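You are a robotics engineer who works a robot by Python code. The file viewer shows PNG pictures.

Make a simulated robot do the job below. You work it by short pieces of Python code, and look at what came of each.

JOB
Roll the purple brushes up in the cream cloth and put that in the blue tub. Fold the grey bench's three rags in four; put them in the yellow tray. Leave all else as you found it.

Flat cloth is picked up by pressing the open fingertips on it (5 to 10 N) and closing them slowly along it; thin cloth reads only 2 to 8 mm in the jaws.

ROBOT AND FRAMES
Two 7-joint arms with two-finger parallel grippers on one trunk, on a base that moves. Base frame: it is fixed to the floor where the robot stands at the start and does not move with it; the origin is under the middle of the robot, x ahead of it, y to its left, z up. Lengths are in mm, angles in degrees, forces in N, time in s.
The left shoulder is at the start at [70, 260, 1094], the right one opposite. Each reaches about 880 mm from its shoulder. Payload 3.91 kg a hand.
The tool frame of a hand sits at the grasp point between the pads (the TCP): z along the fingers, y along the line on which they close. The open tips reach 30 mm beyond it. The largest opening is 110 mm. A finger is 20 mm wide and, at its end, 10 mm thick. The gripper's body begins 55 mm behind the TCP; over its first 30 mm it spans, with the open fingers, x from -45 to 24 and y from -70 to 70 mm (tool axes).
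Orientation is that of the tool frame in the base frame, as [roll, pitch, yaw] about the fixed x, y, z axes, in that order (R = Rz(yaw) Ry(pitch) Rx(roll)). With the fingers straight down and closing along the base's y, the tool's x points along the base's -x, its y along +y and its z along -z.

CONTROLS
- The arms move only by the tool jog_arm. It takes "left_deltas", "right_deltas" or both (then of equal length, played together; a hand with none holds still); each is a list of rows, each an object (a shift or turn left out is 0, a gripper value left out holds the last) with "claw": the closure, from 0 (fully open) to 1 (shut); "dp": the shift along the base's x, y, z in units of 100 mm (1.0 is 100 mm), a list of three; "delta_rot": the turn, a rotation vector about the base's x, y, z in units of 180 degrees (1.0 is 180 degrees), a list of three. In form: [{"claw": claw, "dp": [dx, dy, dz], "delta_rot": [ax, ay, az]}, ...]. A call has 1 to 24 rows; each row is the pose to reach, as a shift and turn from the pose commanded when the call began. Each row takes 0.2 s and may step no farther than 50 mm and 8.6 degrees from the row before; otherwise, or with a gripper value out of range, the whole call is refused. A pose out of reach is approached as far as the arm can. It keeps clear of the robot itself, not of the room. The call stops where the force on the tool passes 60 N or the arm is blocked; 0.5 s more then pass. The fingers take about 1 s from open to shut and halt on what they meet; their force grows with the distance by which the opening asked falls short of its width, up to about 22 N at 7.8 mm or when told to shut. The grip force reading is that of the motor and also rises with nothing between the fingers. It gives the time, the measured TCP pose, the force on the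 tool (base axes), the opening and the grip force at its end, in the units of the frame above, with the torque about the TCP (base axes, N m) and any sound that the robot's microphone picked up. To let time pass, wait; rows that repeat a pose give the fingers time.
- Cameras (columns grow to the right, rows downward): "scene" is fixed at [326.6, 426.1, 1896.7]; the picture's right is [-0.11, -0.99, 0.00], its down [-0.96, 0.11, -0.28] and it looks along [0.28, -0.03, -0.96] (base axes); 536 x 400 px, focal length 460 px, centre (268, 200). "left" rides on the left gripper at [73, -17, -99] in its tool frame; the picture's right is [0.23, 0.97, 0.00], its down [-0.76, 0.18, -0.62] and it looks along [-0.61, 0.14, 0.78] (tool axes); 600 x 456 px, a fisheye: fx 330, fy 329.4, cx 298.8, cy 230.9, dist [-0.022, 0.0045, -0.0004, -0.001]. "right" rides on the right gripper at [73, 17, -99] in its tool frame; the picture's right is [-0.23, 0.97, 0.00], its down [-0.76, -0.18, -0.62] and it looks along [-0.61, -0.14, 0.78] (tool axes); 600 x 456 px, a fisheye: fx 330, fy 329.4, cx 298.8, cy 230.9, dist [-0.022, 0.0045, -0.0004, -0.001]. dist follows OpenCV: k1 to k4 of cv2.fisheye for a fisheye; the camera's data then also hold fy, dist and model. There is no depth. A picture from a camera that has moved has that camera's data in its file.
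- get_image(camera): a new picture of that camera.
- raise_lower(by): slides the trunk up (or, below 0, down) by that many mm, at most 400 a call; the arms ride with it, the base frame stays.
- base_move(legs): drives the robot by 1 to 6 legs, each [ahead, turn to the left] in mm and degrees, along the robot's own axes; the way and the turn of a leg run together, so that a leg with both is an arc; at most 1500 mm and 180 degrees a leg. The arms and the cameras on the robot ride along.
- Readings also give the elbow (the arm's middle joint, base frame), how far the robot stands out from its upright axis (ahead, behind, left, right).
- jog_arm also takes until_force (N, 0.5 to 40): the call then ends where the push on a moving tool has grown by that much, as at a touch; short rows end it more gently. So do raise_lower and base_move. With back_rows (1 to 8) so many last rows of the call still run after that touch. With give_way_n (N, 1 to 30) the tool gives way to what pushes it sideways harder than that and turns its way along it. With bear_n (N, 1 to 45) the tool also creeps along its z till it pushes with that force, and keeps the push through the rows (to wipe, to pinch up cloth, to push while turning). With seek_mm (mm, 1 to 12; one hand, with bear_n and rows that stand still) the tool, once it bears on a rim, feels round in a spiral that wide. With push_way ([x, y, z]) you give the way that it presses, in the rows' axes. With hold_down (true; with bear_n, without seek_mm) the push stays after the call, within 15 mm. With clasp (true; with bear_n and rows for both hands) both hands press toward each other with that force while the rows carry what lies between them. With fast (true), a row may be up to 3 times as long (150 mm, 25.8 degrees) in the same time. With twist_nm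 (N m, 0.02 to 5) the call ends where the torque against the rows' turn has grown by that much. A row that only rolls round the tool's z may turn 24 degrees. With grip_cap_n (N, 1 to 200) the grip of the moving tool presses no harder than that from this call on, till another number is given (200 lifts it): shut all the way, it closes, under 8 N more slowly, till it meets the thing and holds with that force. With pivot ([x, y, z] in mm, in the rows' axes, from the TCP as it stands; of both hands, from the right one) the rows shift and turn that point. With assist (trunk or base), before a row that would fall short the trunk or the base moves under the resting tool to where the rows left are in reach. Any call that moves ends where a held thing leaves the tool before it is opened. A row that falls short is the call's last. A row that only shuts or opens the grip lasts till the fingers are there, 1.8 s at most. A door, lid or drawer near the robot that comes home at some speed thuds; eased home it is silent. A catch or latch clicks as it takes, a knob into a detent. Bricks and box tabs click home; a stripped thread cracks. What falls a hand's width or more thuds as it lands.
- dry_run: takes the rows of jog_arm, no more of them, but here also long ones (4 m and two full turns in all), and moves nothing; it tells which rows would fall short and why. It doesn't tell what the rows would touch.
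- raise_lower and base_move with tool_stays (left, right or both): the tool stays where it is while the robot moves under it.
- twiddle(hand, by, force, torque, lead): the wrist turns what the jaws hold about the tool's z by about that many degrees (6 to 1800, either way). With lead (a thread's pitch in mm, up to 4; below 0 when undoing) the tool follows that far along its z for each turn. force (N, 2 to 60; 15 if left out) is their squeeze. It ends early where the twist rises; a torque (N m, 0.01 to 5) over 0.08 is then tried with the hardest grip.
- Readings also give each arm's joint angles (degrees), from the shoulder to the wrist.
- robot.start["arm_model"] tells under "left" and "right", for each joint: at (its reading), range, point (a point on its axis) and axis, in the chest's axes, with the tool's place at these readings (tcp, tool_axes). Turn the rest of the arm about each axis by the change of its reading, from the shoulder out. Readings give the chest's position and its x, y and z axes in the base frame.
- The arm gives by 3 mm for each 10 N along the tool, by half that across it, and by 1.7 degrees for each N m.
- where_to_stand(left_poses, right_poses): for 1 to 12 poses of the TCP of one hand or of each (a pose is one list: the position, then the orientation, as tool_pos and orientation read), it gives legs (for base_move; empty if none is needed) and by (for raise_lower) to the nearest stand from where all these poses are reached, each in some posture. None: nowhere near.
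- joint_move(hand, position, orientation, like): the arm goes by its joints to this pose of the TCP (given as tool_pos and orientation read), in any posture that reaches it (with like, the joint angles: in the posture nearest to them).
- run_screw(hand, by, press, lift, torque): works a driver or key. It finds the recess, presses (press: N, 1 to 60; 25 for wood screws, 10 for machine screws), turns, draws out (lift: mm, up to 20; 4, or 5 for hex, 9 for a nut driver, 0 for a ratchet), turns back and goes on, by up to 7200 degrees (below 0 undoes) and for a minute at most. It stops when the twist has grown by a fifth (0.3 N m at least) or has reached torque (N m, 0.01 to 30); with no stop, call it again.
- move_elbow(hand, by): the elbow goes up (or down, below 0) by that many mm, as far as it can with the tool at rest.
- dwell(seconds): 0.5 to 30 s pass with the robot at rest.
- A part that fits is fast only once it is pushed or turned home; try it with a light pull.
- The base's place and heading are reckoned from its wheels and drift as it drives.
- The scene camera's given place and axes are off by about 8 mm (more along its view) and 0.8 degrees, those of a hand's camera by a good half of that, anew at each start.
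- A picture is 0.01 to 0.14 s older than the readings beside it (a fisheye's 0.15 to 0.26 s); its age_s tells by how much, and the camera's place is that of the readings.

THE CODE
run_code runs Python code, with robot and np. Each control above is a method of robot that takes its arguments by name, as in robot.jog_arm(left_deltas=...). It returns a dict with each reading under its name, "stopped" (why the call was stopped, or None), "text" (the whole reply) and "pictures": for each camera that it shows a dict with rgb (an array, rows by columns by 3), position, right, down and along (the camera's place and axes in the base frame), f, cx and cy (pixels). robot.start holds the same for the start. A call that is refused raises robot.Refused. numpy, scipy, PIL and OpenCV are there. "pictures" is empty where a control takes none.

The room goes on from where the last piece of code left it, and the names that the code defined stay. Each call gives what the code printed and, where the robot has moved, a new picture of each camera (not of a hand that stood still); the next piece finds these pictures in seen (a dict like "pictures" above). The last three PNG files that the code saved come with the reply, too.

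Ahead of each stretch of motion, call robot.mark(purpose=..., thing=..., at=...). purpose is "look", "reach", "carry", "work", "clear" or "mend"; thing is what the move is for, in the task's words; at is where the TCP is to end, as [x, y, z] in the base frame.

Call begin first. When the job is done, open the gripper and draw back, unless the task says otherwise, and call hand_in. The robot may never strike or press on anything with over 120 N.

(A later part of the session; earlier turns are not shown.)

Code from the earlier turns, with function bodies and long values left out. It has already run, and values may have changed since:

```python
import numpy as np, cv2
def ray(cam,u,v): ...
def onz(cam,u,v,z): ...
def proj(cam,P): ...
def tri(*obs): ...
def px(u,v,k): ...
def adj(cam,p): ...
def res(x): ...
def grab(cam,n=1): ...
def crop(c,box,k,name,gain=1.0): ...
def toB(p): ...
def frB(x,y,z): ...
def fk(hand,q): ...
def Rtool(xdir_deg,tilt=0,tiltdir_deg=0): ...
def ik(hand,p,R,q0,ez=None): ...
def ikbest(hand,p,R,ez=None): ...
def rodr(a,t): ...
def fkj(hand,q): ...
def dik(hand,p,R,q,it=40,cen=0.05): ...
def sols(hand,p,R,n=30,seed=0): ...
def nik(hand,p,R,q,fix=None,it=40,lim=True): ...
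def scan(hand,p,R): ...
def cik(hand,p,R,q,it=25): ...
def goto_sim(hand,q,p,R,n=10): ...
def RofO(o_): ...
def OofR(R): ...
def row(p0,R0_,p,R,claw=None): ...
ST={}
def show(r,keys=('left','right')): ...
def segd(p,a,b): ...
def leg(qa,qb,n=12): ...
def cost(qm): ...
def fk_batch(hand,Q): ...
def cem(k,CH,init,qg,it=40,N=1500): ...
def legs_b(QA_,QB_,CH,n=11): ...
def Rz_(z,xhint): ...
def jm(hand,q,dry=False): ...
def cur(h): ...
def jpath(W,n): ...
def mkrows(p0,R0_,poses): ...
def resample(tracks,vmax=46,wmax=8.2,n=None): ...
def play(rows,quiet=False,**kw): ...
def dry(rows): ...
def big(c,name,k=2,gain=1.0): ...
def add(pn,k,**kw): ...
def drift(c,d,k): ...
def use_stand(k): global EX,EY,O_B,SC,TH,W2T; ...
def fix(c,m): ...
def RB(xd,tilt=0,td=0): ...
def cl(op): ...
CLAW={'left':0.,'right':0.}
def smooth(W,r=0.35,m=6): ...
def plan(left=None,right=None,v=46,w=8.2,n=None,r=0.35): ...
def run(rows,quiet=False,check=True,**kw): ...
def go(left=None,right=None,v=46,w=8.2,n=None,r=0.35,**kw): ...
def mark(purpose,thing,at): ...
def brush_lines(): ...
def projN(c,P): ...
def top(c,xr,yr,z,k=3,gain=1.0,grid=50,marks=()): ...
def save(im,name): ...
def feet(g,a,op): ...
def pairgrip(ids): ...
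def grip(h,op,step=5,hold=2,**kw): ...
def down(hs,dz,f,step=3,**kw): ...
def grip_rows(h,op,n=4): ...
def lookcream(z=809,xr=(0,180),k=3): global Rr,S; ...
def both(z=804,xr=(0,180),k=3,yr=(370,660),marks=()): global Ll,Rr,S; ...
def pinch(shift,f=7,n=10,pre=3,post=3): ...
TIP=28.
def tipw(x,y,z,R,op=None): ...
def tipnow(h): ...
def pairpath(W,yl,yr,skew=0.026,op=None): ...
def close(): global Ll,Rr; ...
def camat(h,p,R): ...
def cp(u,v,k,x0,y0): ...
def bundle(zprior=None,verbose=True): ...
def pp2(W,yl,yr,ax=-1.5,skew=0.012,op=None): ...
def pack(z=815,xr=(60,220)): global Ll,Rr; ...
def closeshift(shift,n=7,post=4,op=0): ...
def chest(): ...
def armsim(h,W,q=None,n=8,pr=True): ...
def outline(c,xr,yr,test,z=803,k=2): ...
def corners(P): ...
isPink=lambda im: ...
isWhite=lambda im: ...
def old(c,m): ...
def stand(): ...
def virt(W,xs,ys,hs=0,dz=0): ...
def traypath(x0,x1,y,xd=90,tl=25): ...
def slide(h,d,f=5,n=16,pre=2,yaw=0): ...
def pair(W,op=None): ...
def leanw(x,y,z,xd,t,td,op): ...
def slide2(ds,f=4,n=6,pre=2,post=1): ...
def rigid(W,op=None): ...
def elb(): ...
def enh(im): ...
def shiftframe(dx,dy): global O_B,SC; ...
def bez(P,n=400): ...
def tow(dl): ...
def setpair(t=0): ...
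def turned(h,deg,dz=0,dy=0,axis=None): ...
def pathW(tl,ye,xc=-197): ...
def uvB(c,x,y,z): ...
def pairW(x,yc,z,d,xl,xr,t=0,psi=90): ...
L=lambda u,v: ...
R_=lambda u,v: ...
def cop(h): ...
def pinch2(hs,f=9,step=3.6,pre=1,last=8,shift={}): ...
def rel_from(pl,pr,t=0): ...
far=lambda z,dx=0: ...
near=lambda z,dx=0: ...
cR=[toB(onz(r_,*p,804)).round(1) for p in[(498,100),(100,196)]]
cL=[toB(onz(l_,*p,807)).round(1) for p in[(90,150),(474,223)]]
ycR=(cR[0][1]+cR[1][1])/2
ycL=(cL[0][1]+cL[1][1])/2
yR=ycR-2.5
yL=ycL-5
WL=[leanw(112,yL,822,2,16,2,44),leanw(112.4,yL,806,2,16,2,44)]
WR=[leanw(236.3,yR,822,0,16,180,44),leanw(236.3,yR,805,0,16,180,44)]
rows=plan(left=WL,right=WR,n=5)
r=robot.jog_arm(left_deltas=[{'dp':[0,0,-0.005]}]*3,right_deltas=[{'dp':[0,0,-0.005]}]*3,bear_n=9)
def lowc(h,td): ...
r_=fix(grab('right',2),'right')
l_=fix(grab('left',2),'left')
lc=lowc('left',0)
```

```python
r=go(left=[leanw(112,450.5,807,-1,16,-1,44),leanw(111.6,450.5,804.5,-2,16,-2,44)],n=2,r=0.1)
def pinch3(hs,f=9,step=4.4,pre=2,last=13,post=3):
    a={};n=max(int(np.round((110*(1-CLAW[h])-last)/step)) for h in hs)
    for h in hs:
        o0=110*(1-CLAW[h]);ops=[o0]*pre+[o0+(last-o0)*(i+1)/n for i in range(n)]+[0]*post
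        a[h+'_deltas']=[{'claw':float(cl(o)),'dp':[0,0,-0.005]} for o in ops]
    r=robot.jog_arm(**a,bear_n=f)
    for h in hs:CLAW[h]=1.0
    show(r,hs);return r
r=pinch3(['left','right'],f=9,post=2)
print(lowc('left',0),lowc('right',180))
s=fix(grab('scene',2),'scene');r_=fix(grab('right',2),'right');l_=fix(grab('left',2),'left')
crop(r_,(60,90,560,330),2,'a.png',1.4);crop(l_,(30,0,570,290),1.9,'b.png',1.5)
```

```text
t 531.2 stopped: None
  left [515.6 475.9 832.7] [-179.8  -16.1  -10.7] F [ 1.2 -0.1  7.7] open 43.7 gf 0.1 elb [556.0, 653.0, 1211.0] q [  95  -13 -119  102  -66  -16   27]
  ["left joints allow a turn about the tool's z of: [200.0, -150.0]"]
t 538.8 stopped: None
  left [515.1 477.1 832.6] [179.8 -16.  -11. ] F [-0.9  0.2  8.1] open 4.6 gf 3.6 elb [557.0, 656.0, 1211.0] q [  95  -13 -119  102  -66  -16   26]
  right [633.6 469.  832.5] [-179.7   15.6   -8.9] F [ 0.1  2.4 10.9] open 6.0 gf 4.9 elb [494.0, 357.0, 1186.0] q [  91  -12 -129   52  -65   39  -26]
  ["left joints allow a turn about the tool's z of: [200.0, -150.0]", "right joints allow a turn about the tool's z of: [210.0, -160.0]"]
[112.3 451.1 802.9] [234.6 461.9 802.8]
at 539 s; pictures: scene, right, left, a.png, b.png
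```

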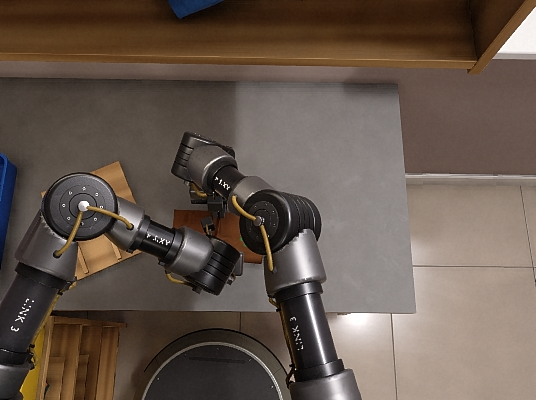

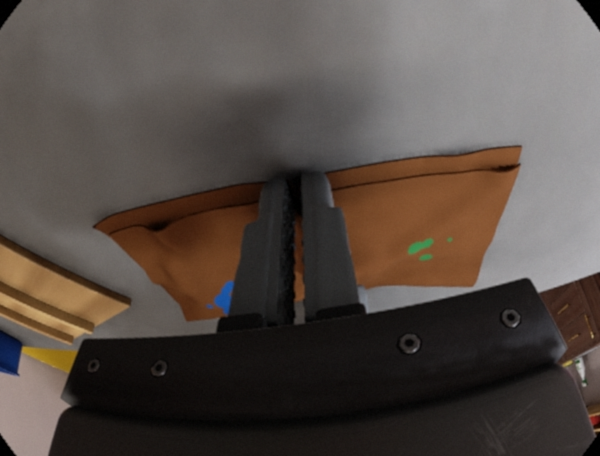

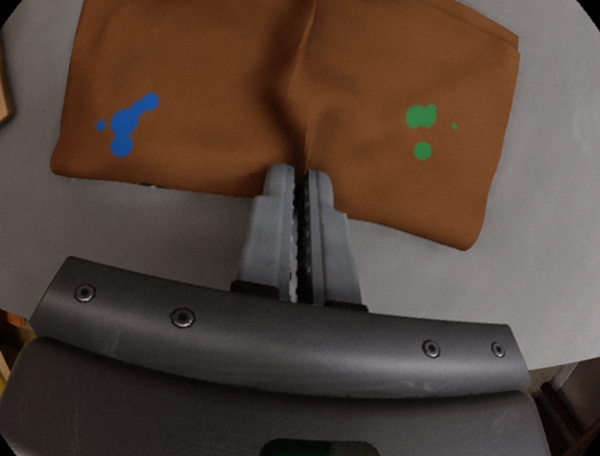

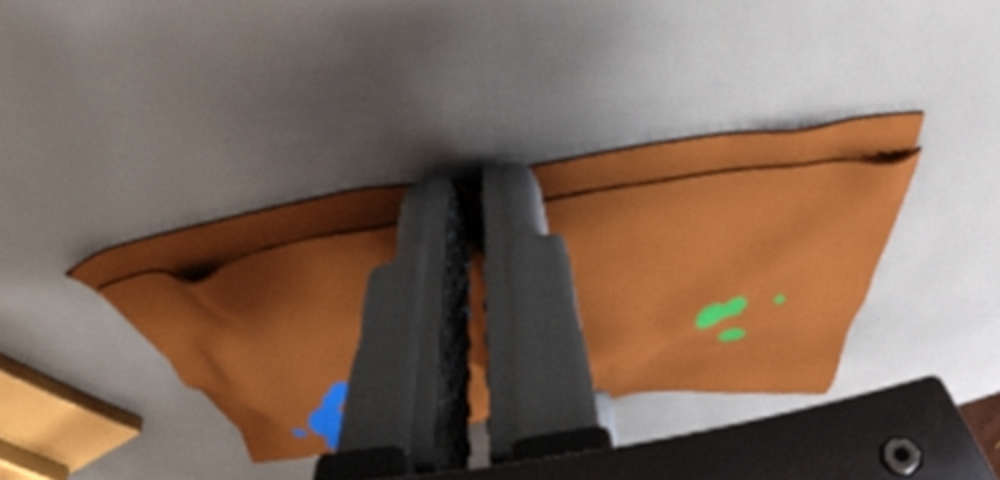

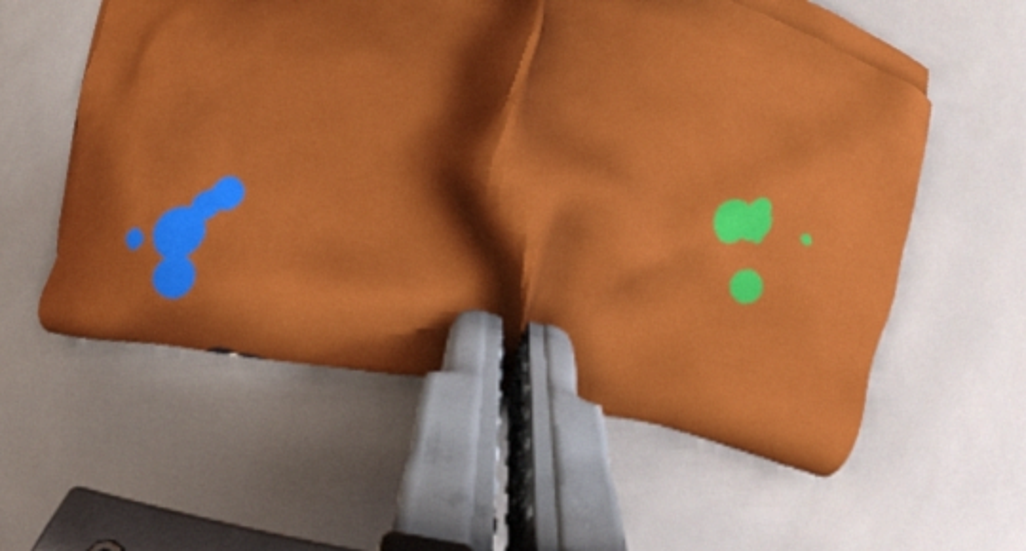

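```python
rows=[{'claw':1.0},{'claw':1.0}]
r=robot.jog_arm(left_deltas=rows,right_deltas=rows,grip_cap_n=20);show(r)
if min(r['left_finger_force'],r['right_finger_force'])<12:
    rows=[{'claw':float(cl(7))},{'claw':1.0},{'claw':1.0}]
    r=robot.jog_arm(left_deltas=rows,right_deltas=rows,grip_cap_n=200);show(r)
r_=fix(grab('right',2),'right');l_=fix(grab('left',2),'left')
crop(r_,(60,90,560,330),2,'a.png',1.4);crop(l_,(30,0,570,290),1.9,'b.png',1.5)
```

```text
t 539.3 stopped: None
  left [515.1 477.1 832.6] [179.8 -16.  -11. ] F [-0.9  0.5  8.8] open 4.6 gf 3.8 elb [557.0, 656.0, 1211.0] q [  95  -13 -119  102  -66  -16   26]
  right [633.6 469.  832.5] [-179.7   15.6   -8.9] F [ 0.6  2.3 10.5] open 6.0 gf 4.6 elb [494.0, 357.0, 1186.0] q [  91  -12 -129   52  -65   39  -26]
  ["left joints allow a turn about the tool's z of: [200.0, -150.0]", "right joints allow a turn about the tool's z of: [210.0, -160.0]"]
t 542.1 stopped: None
  left [516.3 476.9 832.9] [179.9 -16.  -11. ] F [0.2 1.  1.9] open 2.2 gf 17.4 elb [557.0, 656.0, 1212.0] q [  95  -13 -119  103  -66  -16   26]
  right [634.6 468.9 833.1] [-179.7   15.7   -8.9] F [-0.1 -0.5  0. ] open 3.6 gf 21.0 elb [494.0, 357.0, 1187.0] q [  92  -12 -129   52  -65   39  -26]
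  ["left joints allow a turn about the tool's z of: [200.0, -150.0]", "right joints allow a turn about the tool's z of: [210.0, -160.0]"]
at 542 s; pictures: scene, a.png, b.png
```

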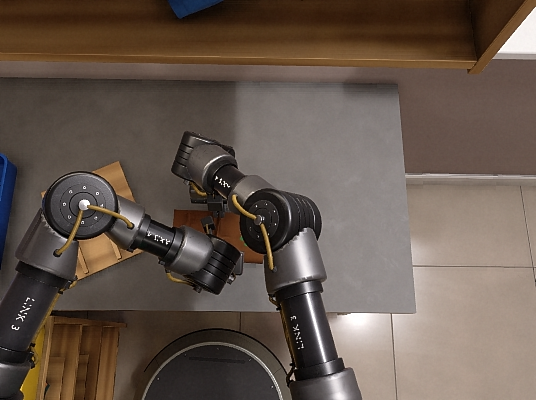

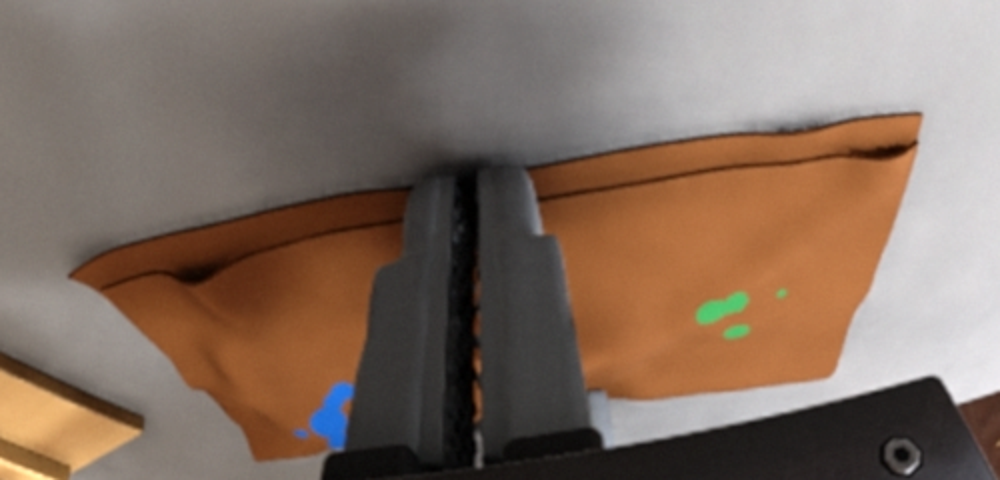

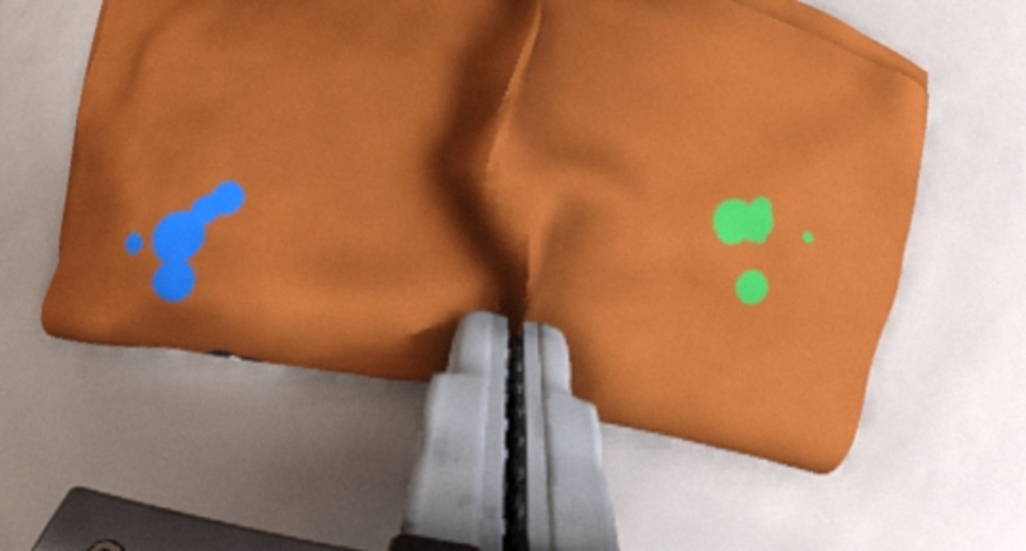

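```python
print('ends L',[toB(onz(l_,*cp(*p,1.9,30,0),812)).round(1) for p in[(42,320),(840,470)]],'R',[toB(onz(r_,*cp(*p,2,60,90),804)).round(1) for p in[(70,275),(920,113)]],tipnow('left'),tipnow('right'))
c,psi=setpair();print(c,psi)
psi=psi%360
W=rigid([(c[0],c[1],850,psi,0),(c[0],c[1]+4,925,psi-8,0),(170,490,952,135,0),(155,560,962,89,0)])
rows=plan(**W,v=36);print(dry(rows))
mark('work','brown rag: second fold',W['right'][-1][0])
r=run(rows)
s=fix(grab('scene',2),'scene');r_=fix(grab('right',2),'right');l_=fix(grab('left',2),'left')
crop(r_,(120,30,480,330),2.6,'b.png',1.3);crop(l_,(120,0,480,300),2.6,'c.png',1.3);elb()
```

```text
ends L [array([117.2, 575.4, 812. ]), array([109.9, 352.8, 812. ])] R [array([232.7, 573.3, 804. ]), array([232.3, 349.8, 804. ])] [123.2 450.8 806. ] [226.  462.  806.1]
[174.6 456.4 806.1] -173.8173462516514
every row is in reach
t 545.6 stopped: None
  left [583.2 636.1 983.4] [-180.   -15.8 -108. ] F [-0.2 -0.2 -0.4] open 2.2 gf 17.2 elb [579.0, 933.0, 1307.0] q [ 111   30 -112  118  -55   12  -96]
  right [560.  517.7 983.8] [ 179.9   15.9 -106.1] F [-0.3 -0.2 -0.4] open 3.6 gf 20.9 elb [475.0, 222.0, 1248.0] q [ 98  10 -92 105 -72   5 101]
  ["left joints allow a turn about the tool's z of: [80.0, -270.0]", "right joints allow a turn about the tool's z of: [70.0, -280.0]"]
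left elbow [ 106.  911. 1307.] radius 576
right elbow [ 115.  193. 1248.] radius 532
at 546 s; pictures: scene, right, left, b.png, c.png
```

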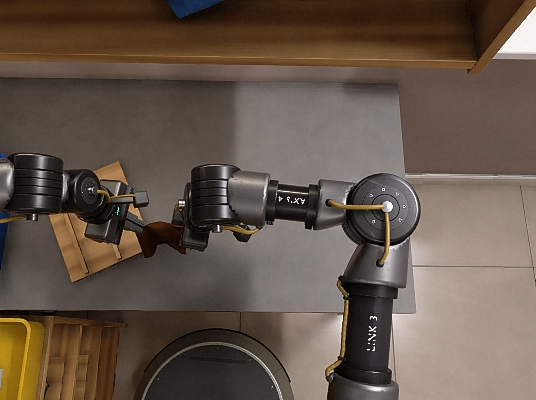

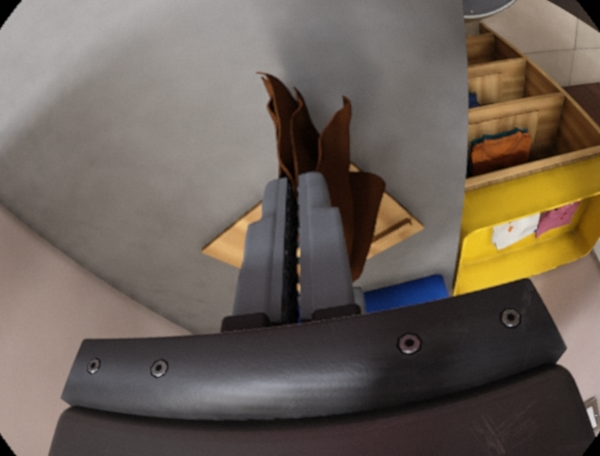

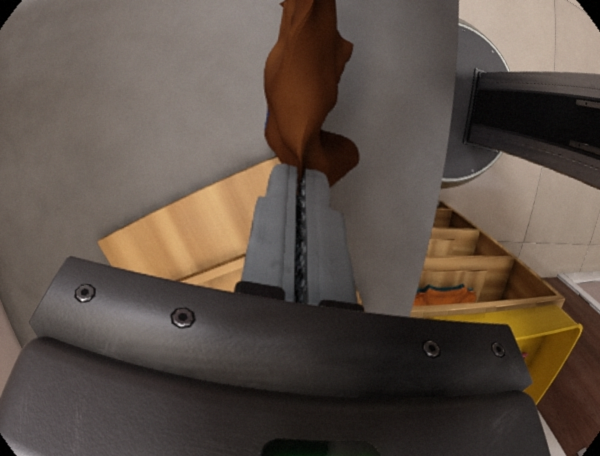

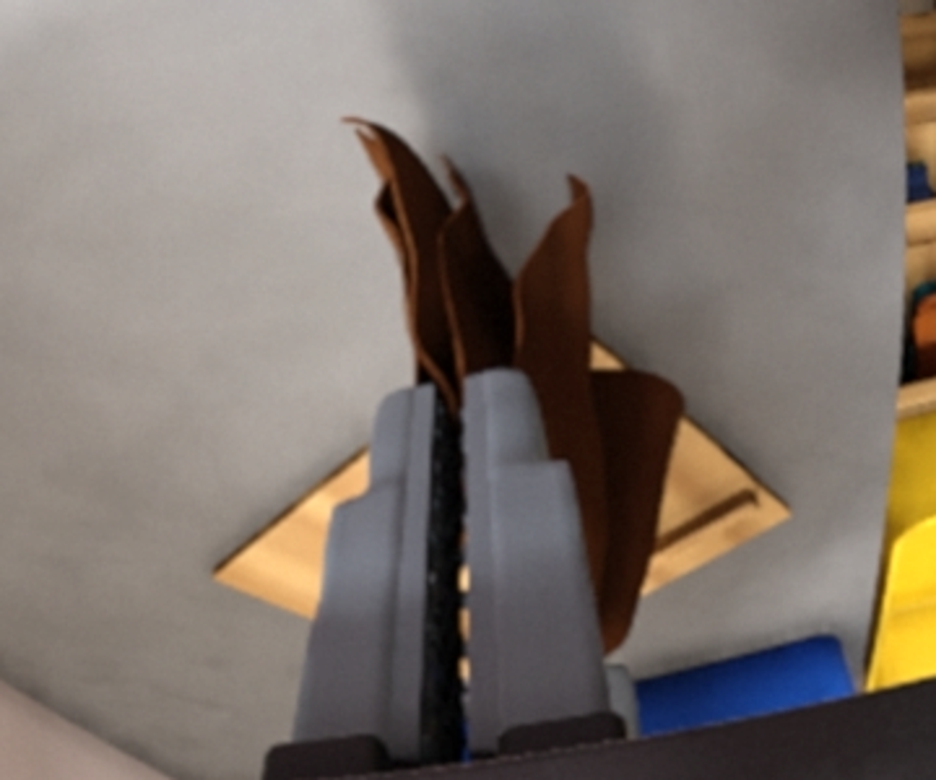

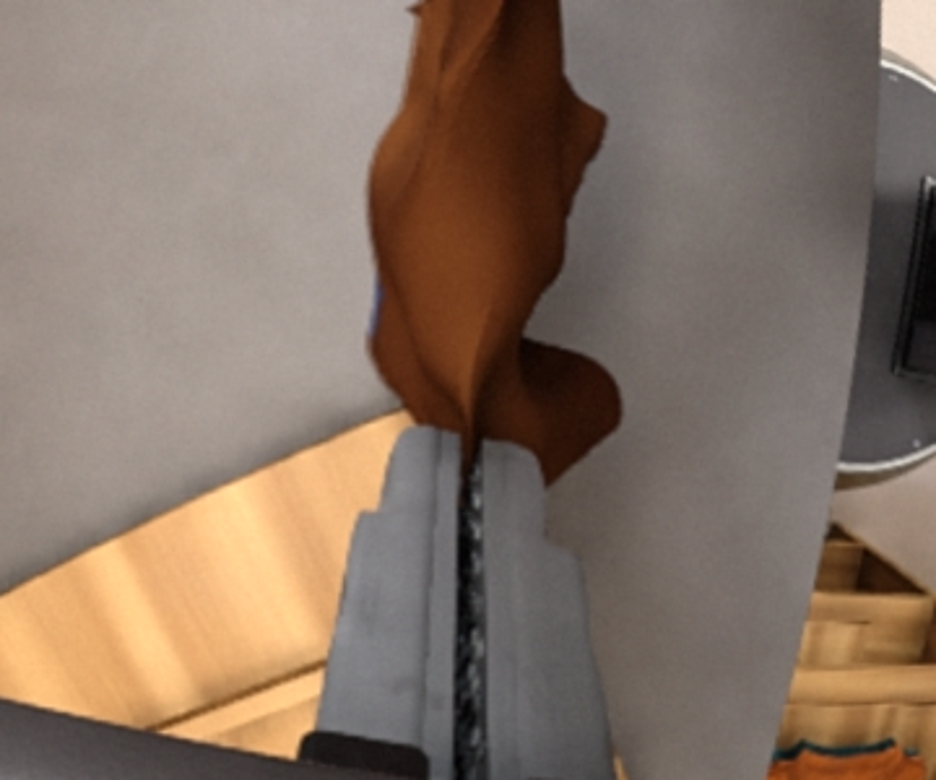

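```python
mark('carry','brown rag to the yellow tray',frB(-340,1020,750))
r=robot.base_move(legs=[[0,90]]);show(r);print(stand(),tipnow('left'),tipnow('right'))
s=fix(grab('scene',3),'scene');r_=fix(grab('right',2),'right');l_=fix(grab('left',2),'left')
save(top(s,(-500,0),(840,1240),700,2,1.2),'a.png');save(top(r_,(-500,0),(840,1240),700,2,1.2),'b.png');save(top(l_,(-500,0),(840,1240),700,2,1.2),'c.png')
```

```text
t 550.5 stopped: None
  left [  80.2 1084.   983.4] [-179.9  -15.8  -19.2] F [-0.1  0.2 -0.3] open 2.2 gf 17.0 elb [-217.0, 1085.0, 1307.0] q [ 111   30 -112  118  -55   12  -96]
  right [ 197.3 1057.8  983.1] [179.8  15.8 -17.3] F [ 0.3 -0.3 -0.5] open 3.4 gf 20.4 elb [491.0, 967.0, 1247.0] q [ 98  10 -92 105 -72   4 101]
(np.float64(-313.36832092751655), np.float64(509.65903587037775), np.float64(85.34441412966949)) [-403.1  980.8  956.5] [-298.4  975.7  956.2]
at 550 s; pictures: scene, right, left, a.png, b.png, c.png
```

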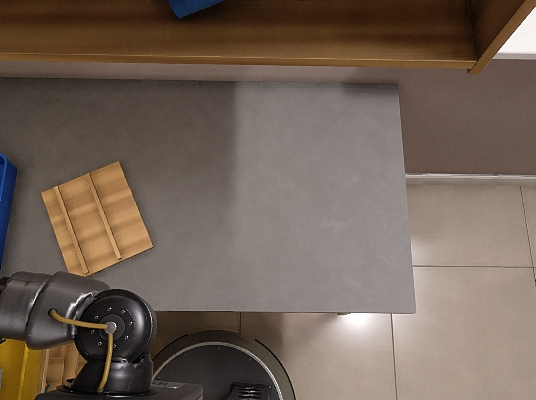

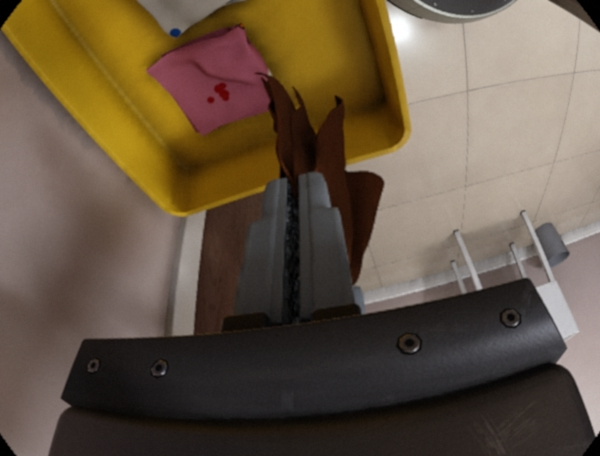

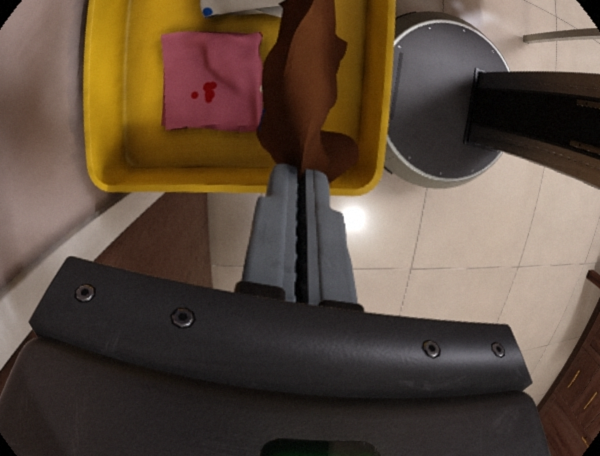

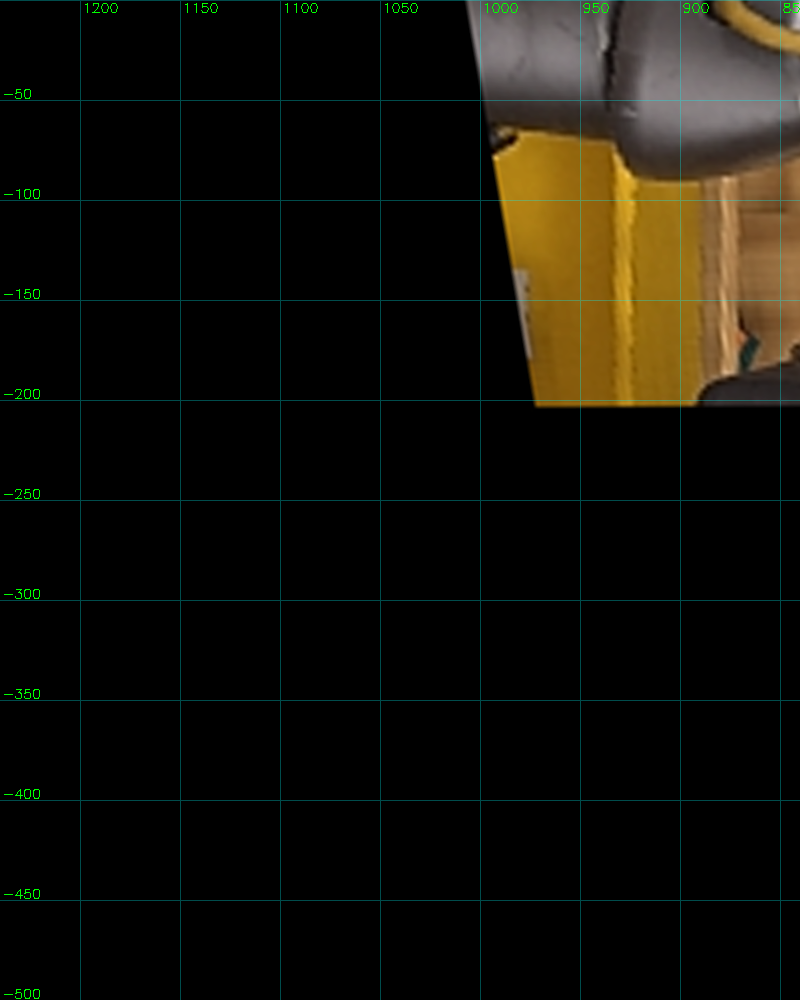

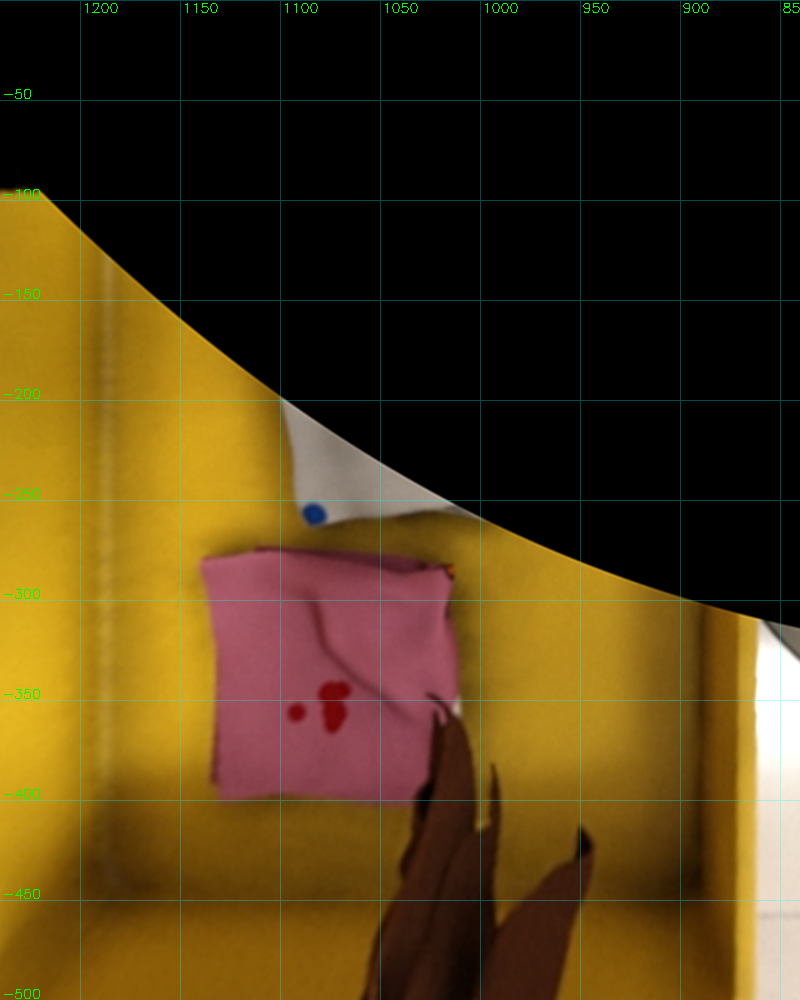

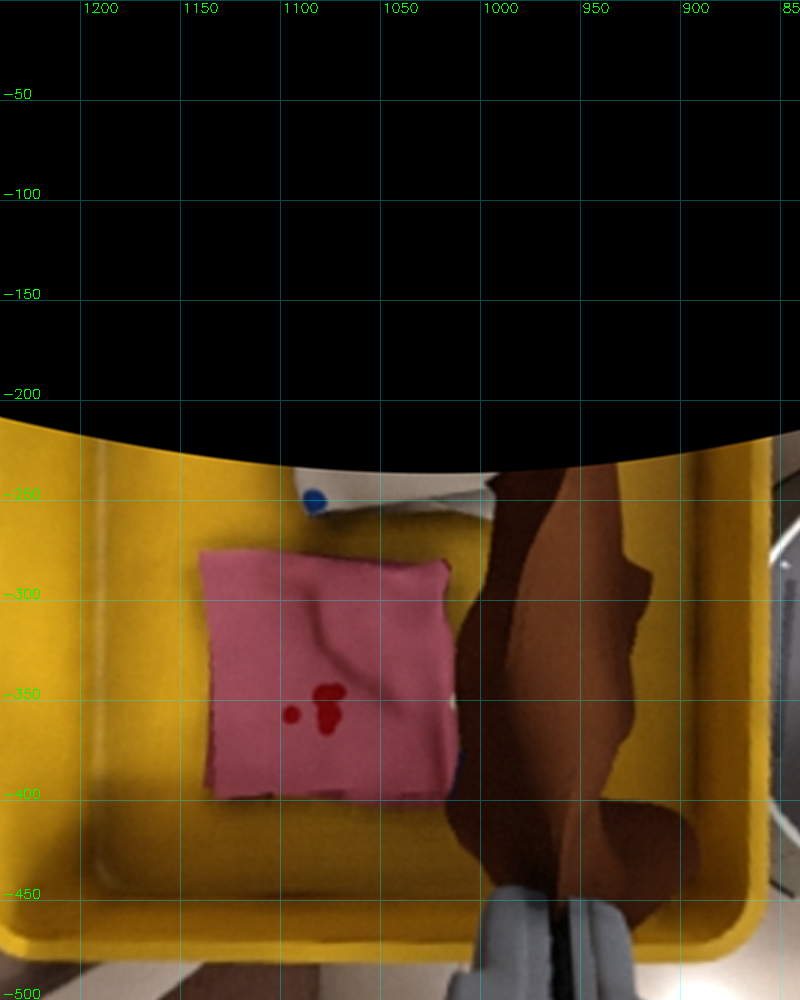

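```python
c,psi=setpair();print(c,psi)
T=[(-347,962,890,179,0),(-345,948,852,180,0),(-345,925,838,180,0),(-345,906,832,180,0)]
T2=[(-345,933,811,180,0),(-345,977,771,180,0),(-345,1015,740,180,-3),(-345,1038,726,180,-6)]
W=rigid(T+T2)
print(dry(plan(**W,v=30)))
for h in W: armsim(h,W[h]);print()
print(ST['trunk travel left (down, up)'])
```

```text
[-350.8  978.3  956.3] 177.17173402202636
every row is in reach
[-407.  964.  917.] err 0.0 q [ 103.   29. -115.  120.  -52.    2.  -95.] elb [-696.  952. 1261.] wr [-458.  971. 1100.]
[-405.  949.  879.] err 0.0 q [  98.   28. -117.  120.  -50.   -4.  -94.] elb [-690.  958. 1232.] wr [-456.  955. 1062.]
[-405.  926.  865.] err 0.0 q [  96.   27. -118.  124.  -50.   -9.  -92.] elb [-688.  959. 1220.] wr [-456.  932. 1048.]
[-405.  907.  859.] err 0.0 q [  95.   27. -118.  127.  -50.  -12.  -90.] elb [-685.  961. 1213.] wr [-456.  913. 1042.]
[-405.  934.  838.] err 0.0 q [  93.   27. -119.  120.  -48.  -10.  -96.] elb [-686.  961. 1198.] wr [-456.  940. 1021.]
[-405.  978.  798.] err 0.0 q [  88.   26. -120.  107.  -45.   -6. -106.] elb [-678.  962. 1172.] wr [-456.  984.  981.]
[-405. 1017.  767.] err 0.0 q [  85.   23. -121.   93.  -44.    3. -113.] elb [-659.  966. 1152.] wr [-456. 1033.  949.]
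[-405. 1042.  753.] err 0.0 q [  84.   20. -122.   83.  -44.   11. -117.] elb [-641.  969. 1142.] wr [-456. 1067.  934.]

[-287.  960.  917.] err 0.0 q [ 92.  10. -97. 106. -67.  -3.  98.] elb [  16.  934. 1204.] wr [-236.  955. 1100.]
[-285.  947.  879.] err 0.0 q [  88.   10. -100.  107.  -65.   -7.   96.] elb [  17.  933. 1176.] wr [-234.  943. 1062.]
[-285.  924.  865.] err 0.0 q [  86.   10. -101.  111.  -65.  -11.   99.] elb [  17.  932. 1163.] wr [-234.  920. 1048.]
[-285.  905.  859.] err 0.0 q [  85.    9. -102.  114.  -65.  -13.  102.] elb [  15.  932. 1157.] wr [-234.  901. 1042.]
[-285.  932.  838.] err 0.0 q [  83.   10. -103.  107.  -63.  -12.   95.] elb [  16.  930. 1144.] wr [-234.  928. 1021.]
[-285.  976.  798.] err 0.0 q [  80.    8. -105.   93.  -58.   -9.   83.] elb [   7.  928. 1121.] wr [-234.  972.  981.]
[-285. 1016.  767.] err 0.0 q [  78.    5. -107.   78.  -56.   -1.   73.] elb [ -16.  927. 1107.] wr [-234. 1021.  950.]
[-285. 1040.  753.] err 0.0 q [  77.    1. -109.   65.  -56.    7.   67.] elb [ -41.  927. 1101.] wr [-234. 1055.  935.]

[-707.0, 233.0]
at 550 s; pictures: scene
```

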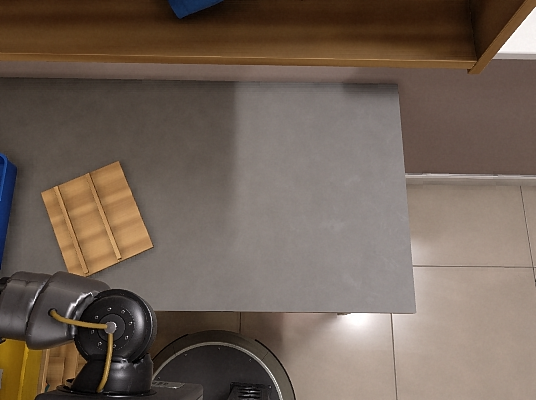

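```python
W=rigid(T)
mark('carry','brown rag into the yellow tray',rigid(T2)['right'][-1][0])
r=go(**W,v=26)
r_=fix(grab('right',2),'right');l_=fix(grab('left',2),'left')
crop(r_,(120,30,480,330),2.6,'b.png',1.4);crop(l_,(120,0,480,300),2.6,'c.png',1.5)
print([toB(onz(r_,300,100,z)).round() for z in(700,720)])
```

```text
t 552.2 stopped: None
  left [  74.1 1009.   858.9] [179.8 -15.8 -16.4] F [-0.1  0.1 -0.4] open 2.2 gf 17.8 elb [-194.0, 1106.0, 1213.0] q [  95   27 -118  127  -50  -12  -90]
  right [192.1 988.6 858.2] [179.7  15.8 -14.8] F [ 0.1 -0.2 -0.4] open 3.4 gf 20.6 elb [492.0, 967.0, 1160.0] q [  85   10 -102  114  -64  -13  102]
  ["left joints allow a turn about the tool's z of: [80.0, -260.0]", "right joints allow a turn about the tool's z of: [70.0, -280.0]"]
[array([-325.,  903.,  700.]), array([-313.,  900.,  720.])]
at 553 s; pictures: scene, right, left, b.png, c.png
```

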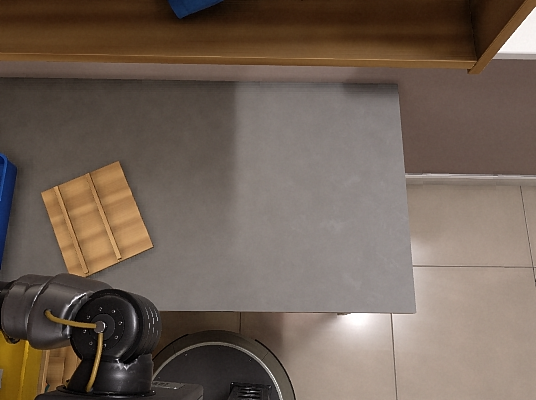

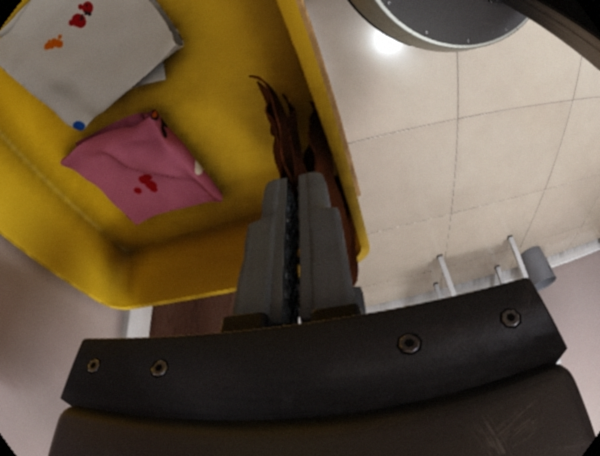

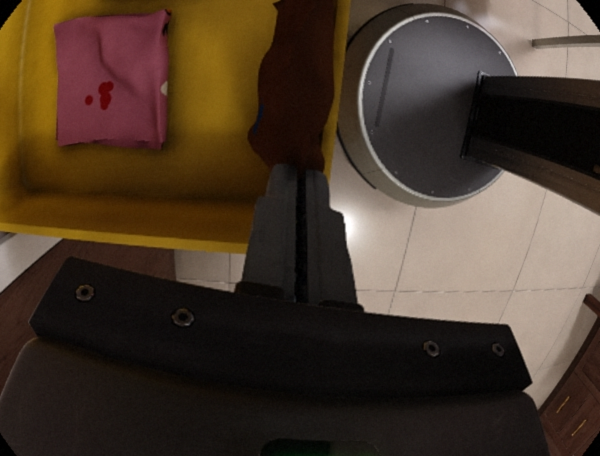

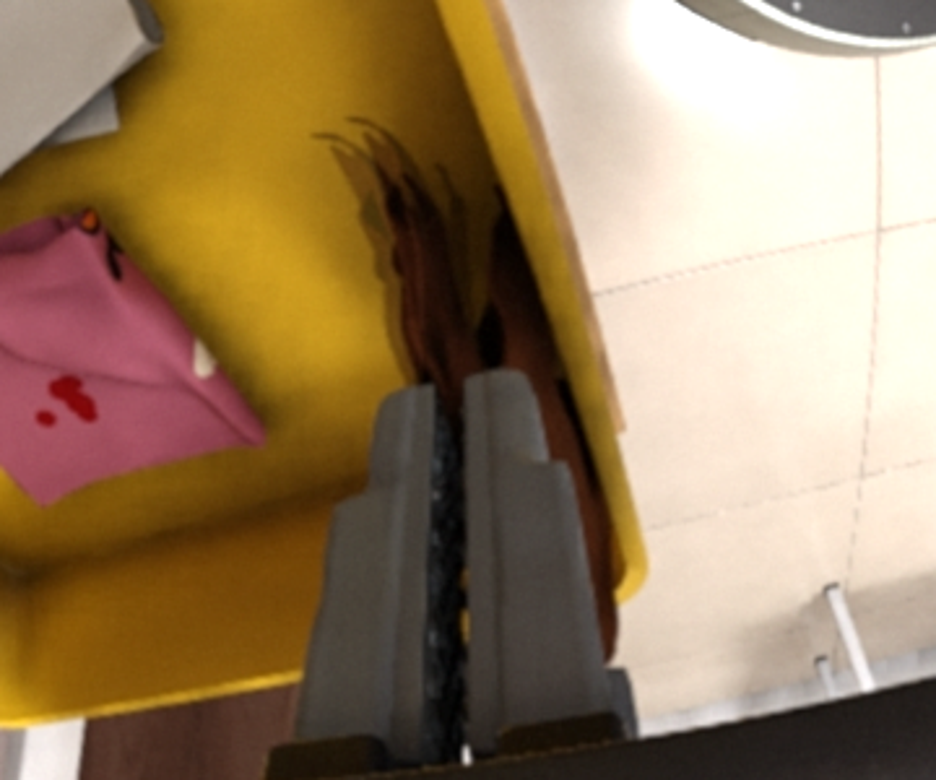

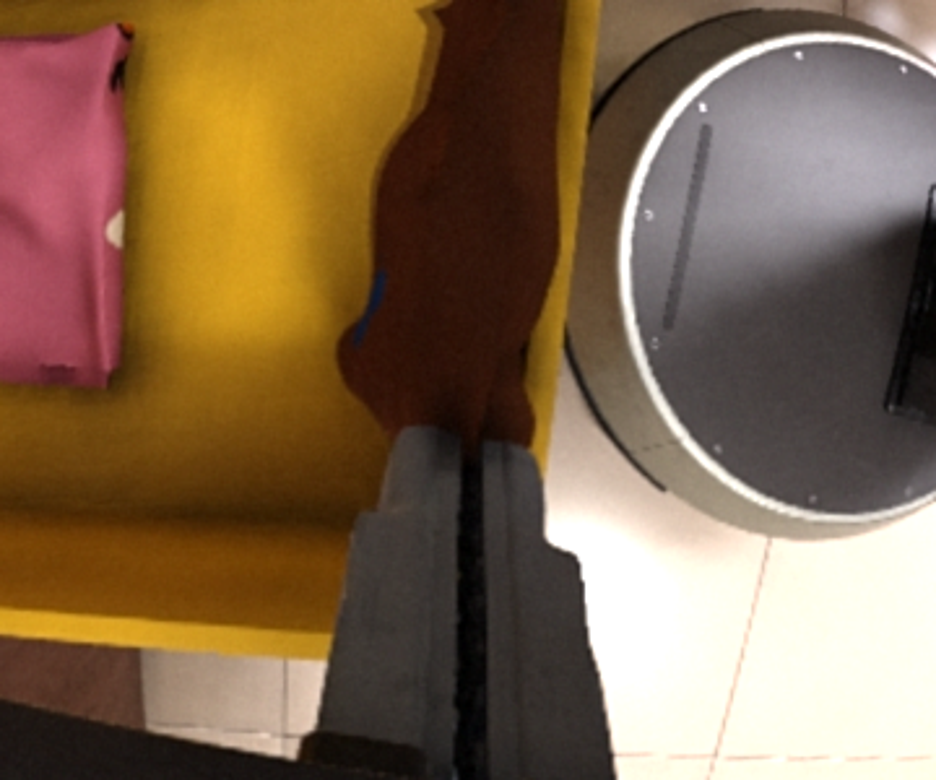

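```python
r_=fix(grab('right',3),'right');l_=fix(grab('left',3),'left')
crop(r_,(220,50,380,200),6,'b.png',2.0);crop(l_,(210,0,370,190),5,'c.png',2.4)
print(tipnow('left'),tipnow('right'))
```

```text
[-397.3  906.   832. ] [-292.7  906.1  831.3]
at 554 s; pictures: b.png, c.png
```

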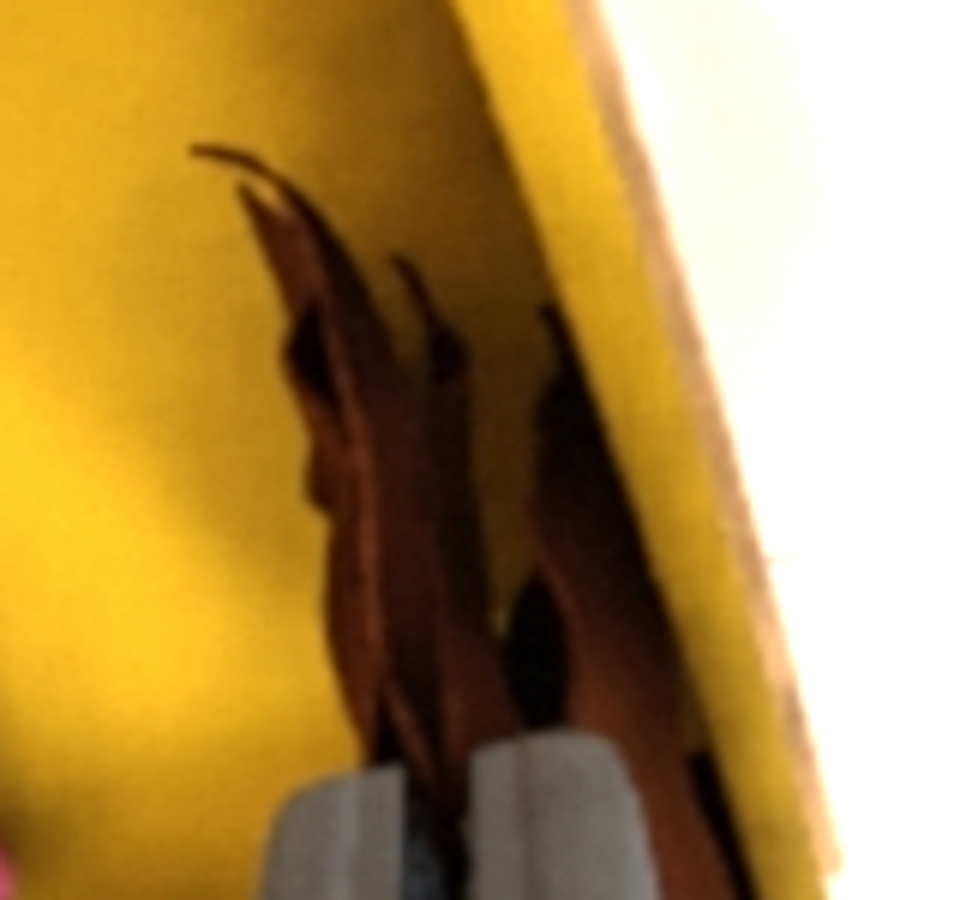

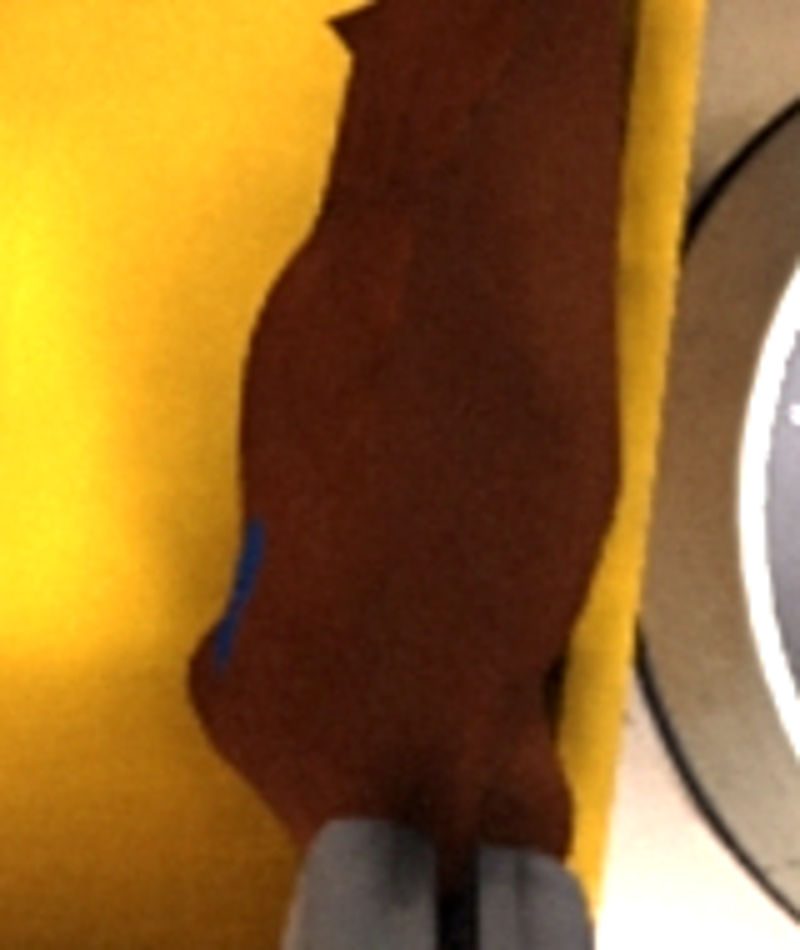

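```python
for a in[(192,151),(240,187)]:
    p,e=tri((r_,*cp(*a,6,220,50)),(l_,*cp(330,21,5,210,0)));print(toB(p).round(),e)
for z in(705,720,740):print(z,toB(onz(l_,*cp(190,680,5,210,0),z)).round(),toB(onz(r_,*cp(192,151,6,220,50),z)).round(),toB(onz(r_,*cp(397,258,6,220,50),z)).round())
```

```text
[-281.  926.  718.] [1.1, 1.1]
[-284.  924.  726.] [3.4, 3.4]
705 [-391.  941.  705.] [-287.  928.  705.] [-312.  910.  705.]
720 [-389.  939.  720.] [-281.  925.  720.] [-303.  908.  720.]
740 [-387.  938.  740.] [-272.  920.  740.] [-292.  905.  740.]
at 554 s; pictures: none, as the robot has not moved
```

```python
T2=[(-345,913,818,180,0),(-345,950,801,180,0),(-345,985,771,180,0),(-345,1018,741,180,-3),(-345,1040,727,180,-6)]
W=rigid(T2)
r=go(**W,v=20)
r_=fix(grab('right',2),'right');l_=fix(grab('left',2),'left')
save(np.hstack([top(r_,(-450,-240),(880,1100),705,2.4,1.6,grid=20),top(l_,(-450,-240),(880,1100),705,2.4,1.8,grid=20)]),'a.png')
crop(r_,(200,20,560,300),2.6,'b.png',1.6);crop(l_,(200,0,600,300),2.5,'c.png',1.7)
```

```text
t 556.5 stopped: None
  left [  95.3 1144.9  753.4] [174.2 -16.5 -14.7] F [-0.1  0.1 -0.3] open 2.2 gf 16.9 elb [-151.0, 1106.0, 1139.0] q [  83   20 -120   82  -45   11 -118]
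  right [ 213.5 1123.8  754.1] [173.8  15.1 -15.8] F [ 0.3 -0.4 -0.5] open 3.4 gf 20.8 elb [434.0, 971.0, 1101.0] q [  76    1 -108   64  -57    7   66]
  ["left joints allow a turn about the tool's z of: [70.0, -310.0]", "right joints allow a turn about the tool's z of: [130.0, -260.0]"]
at 556 s; pictures: scene, right, left, a.png, b.png, c.png
```

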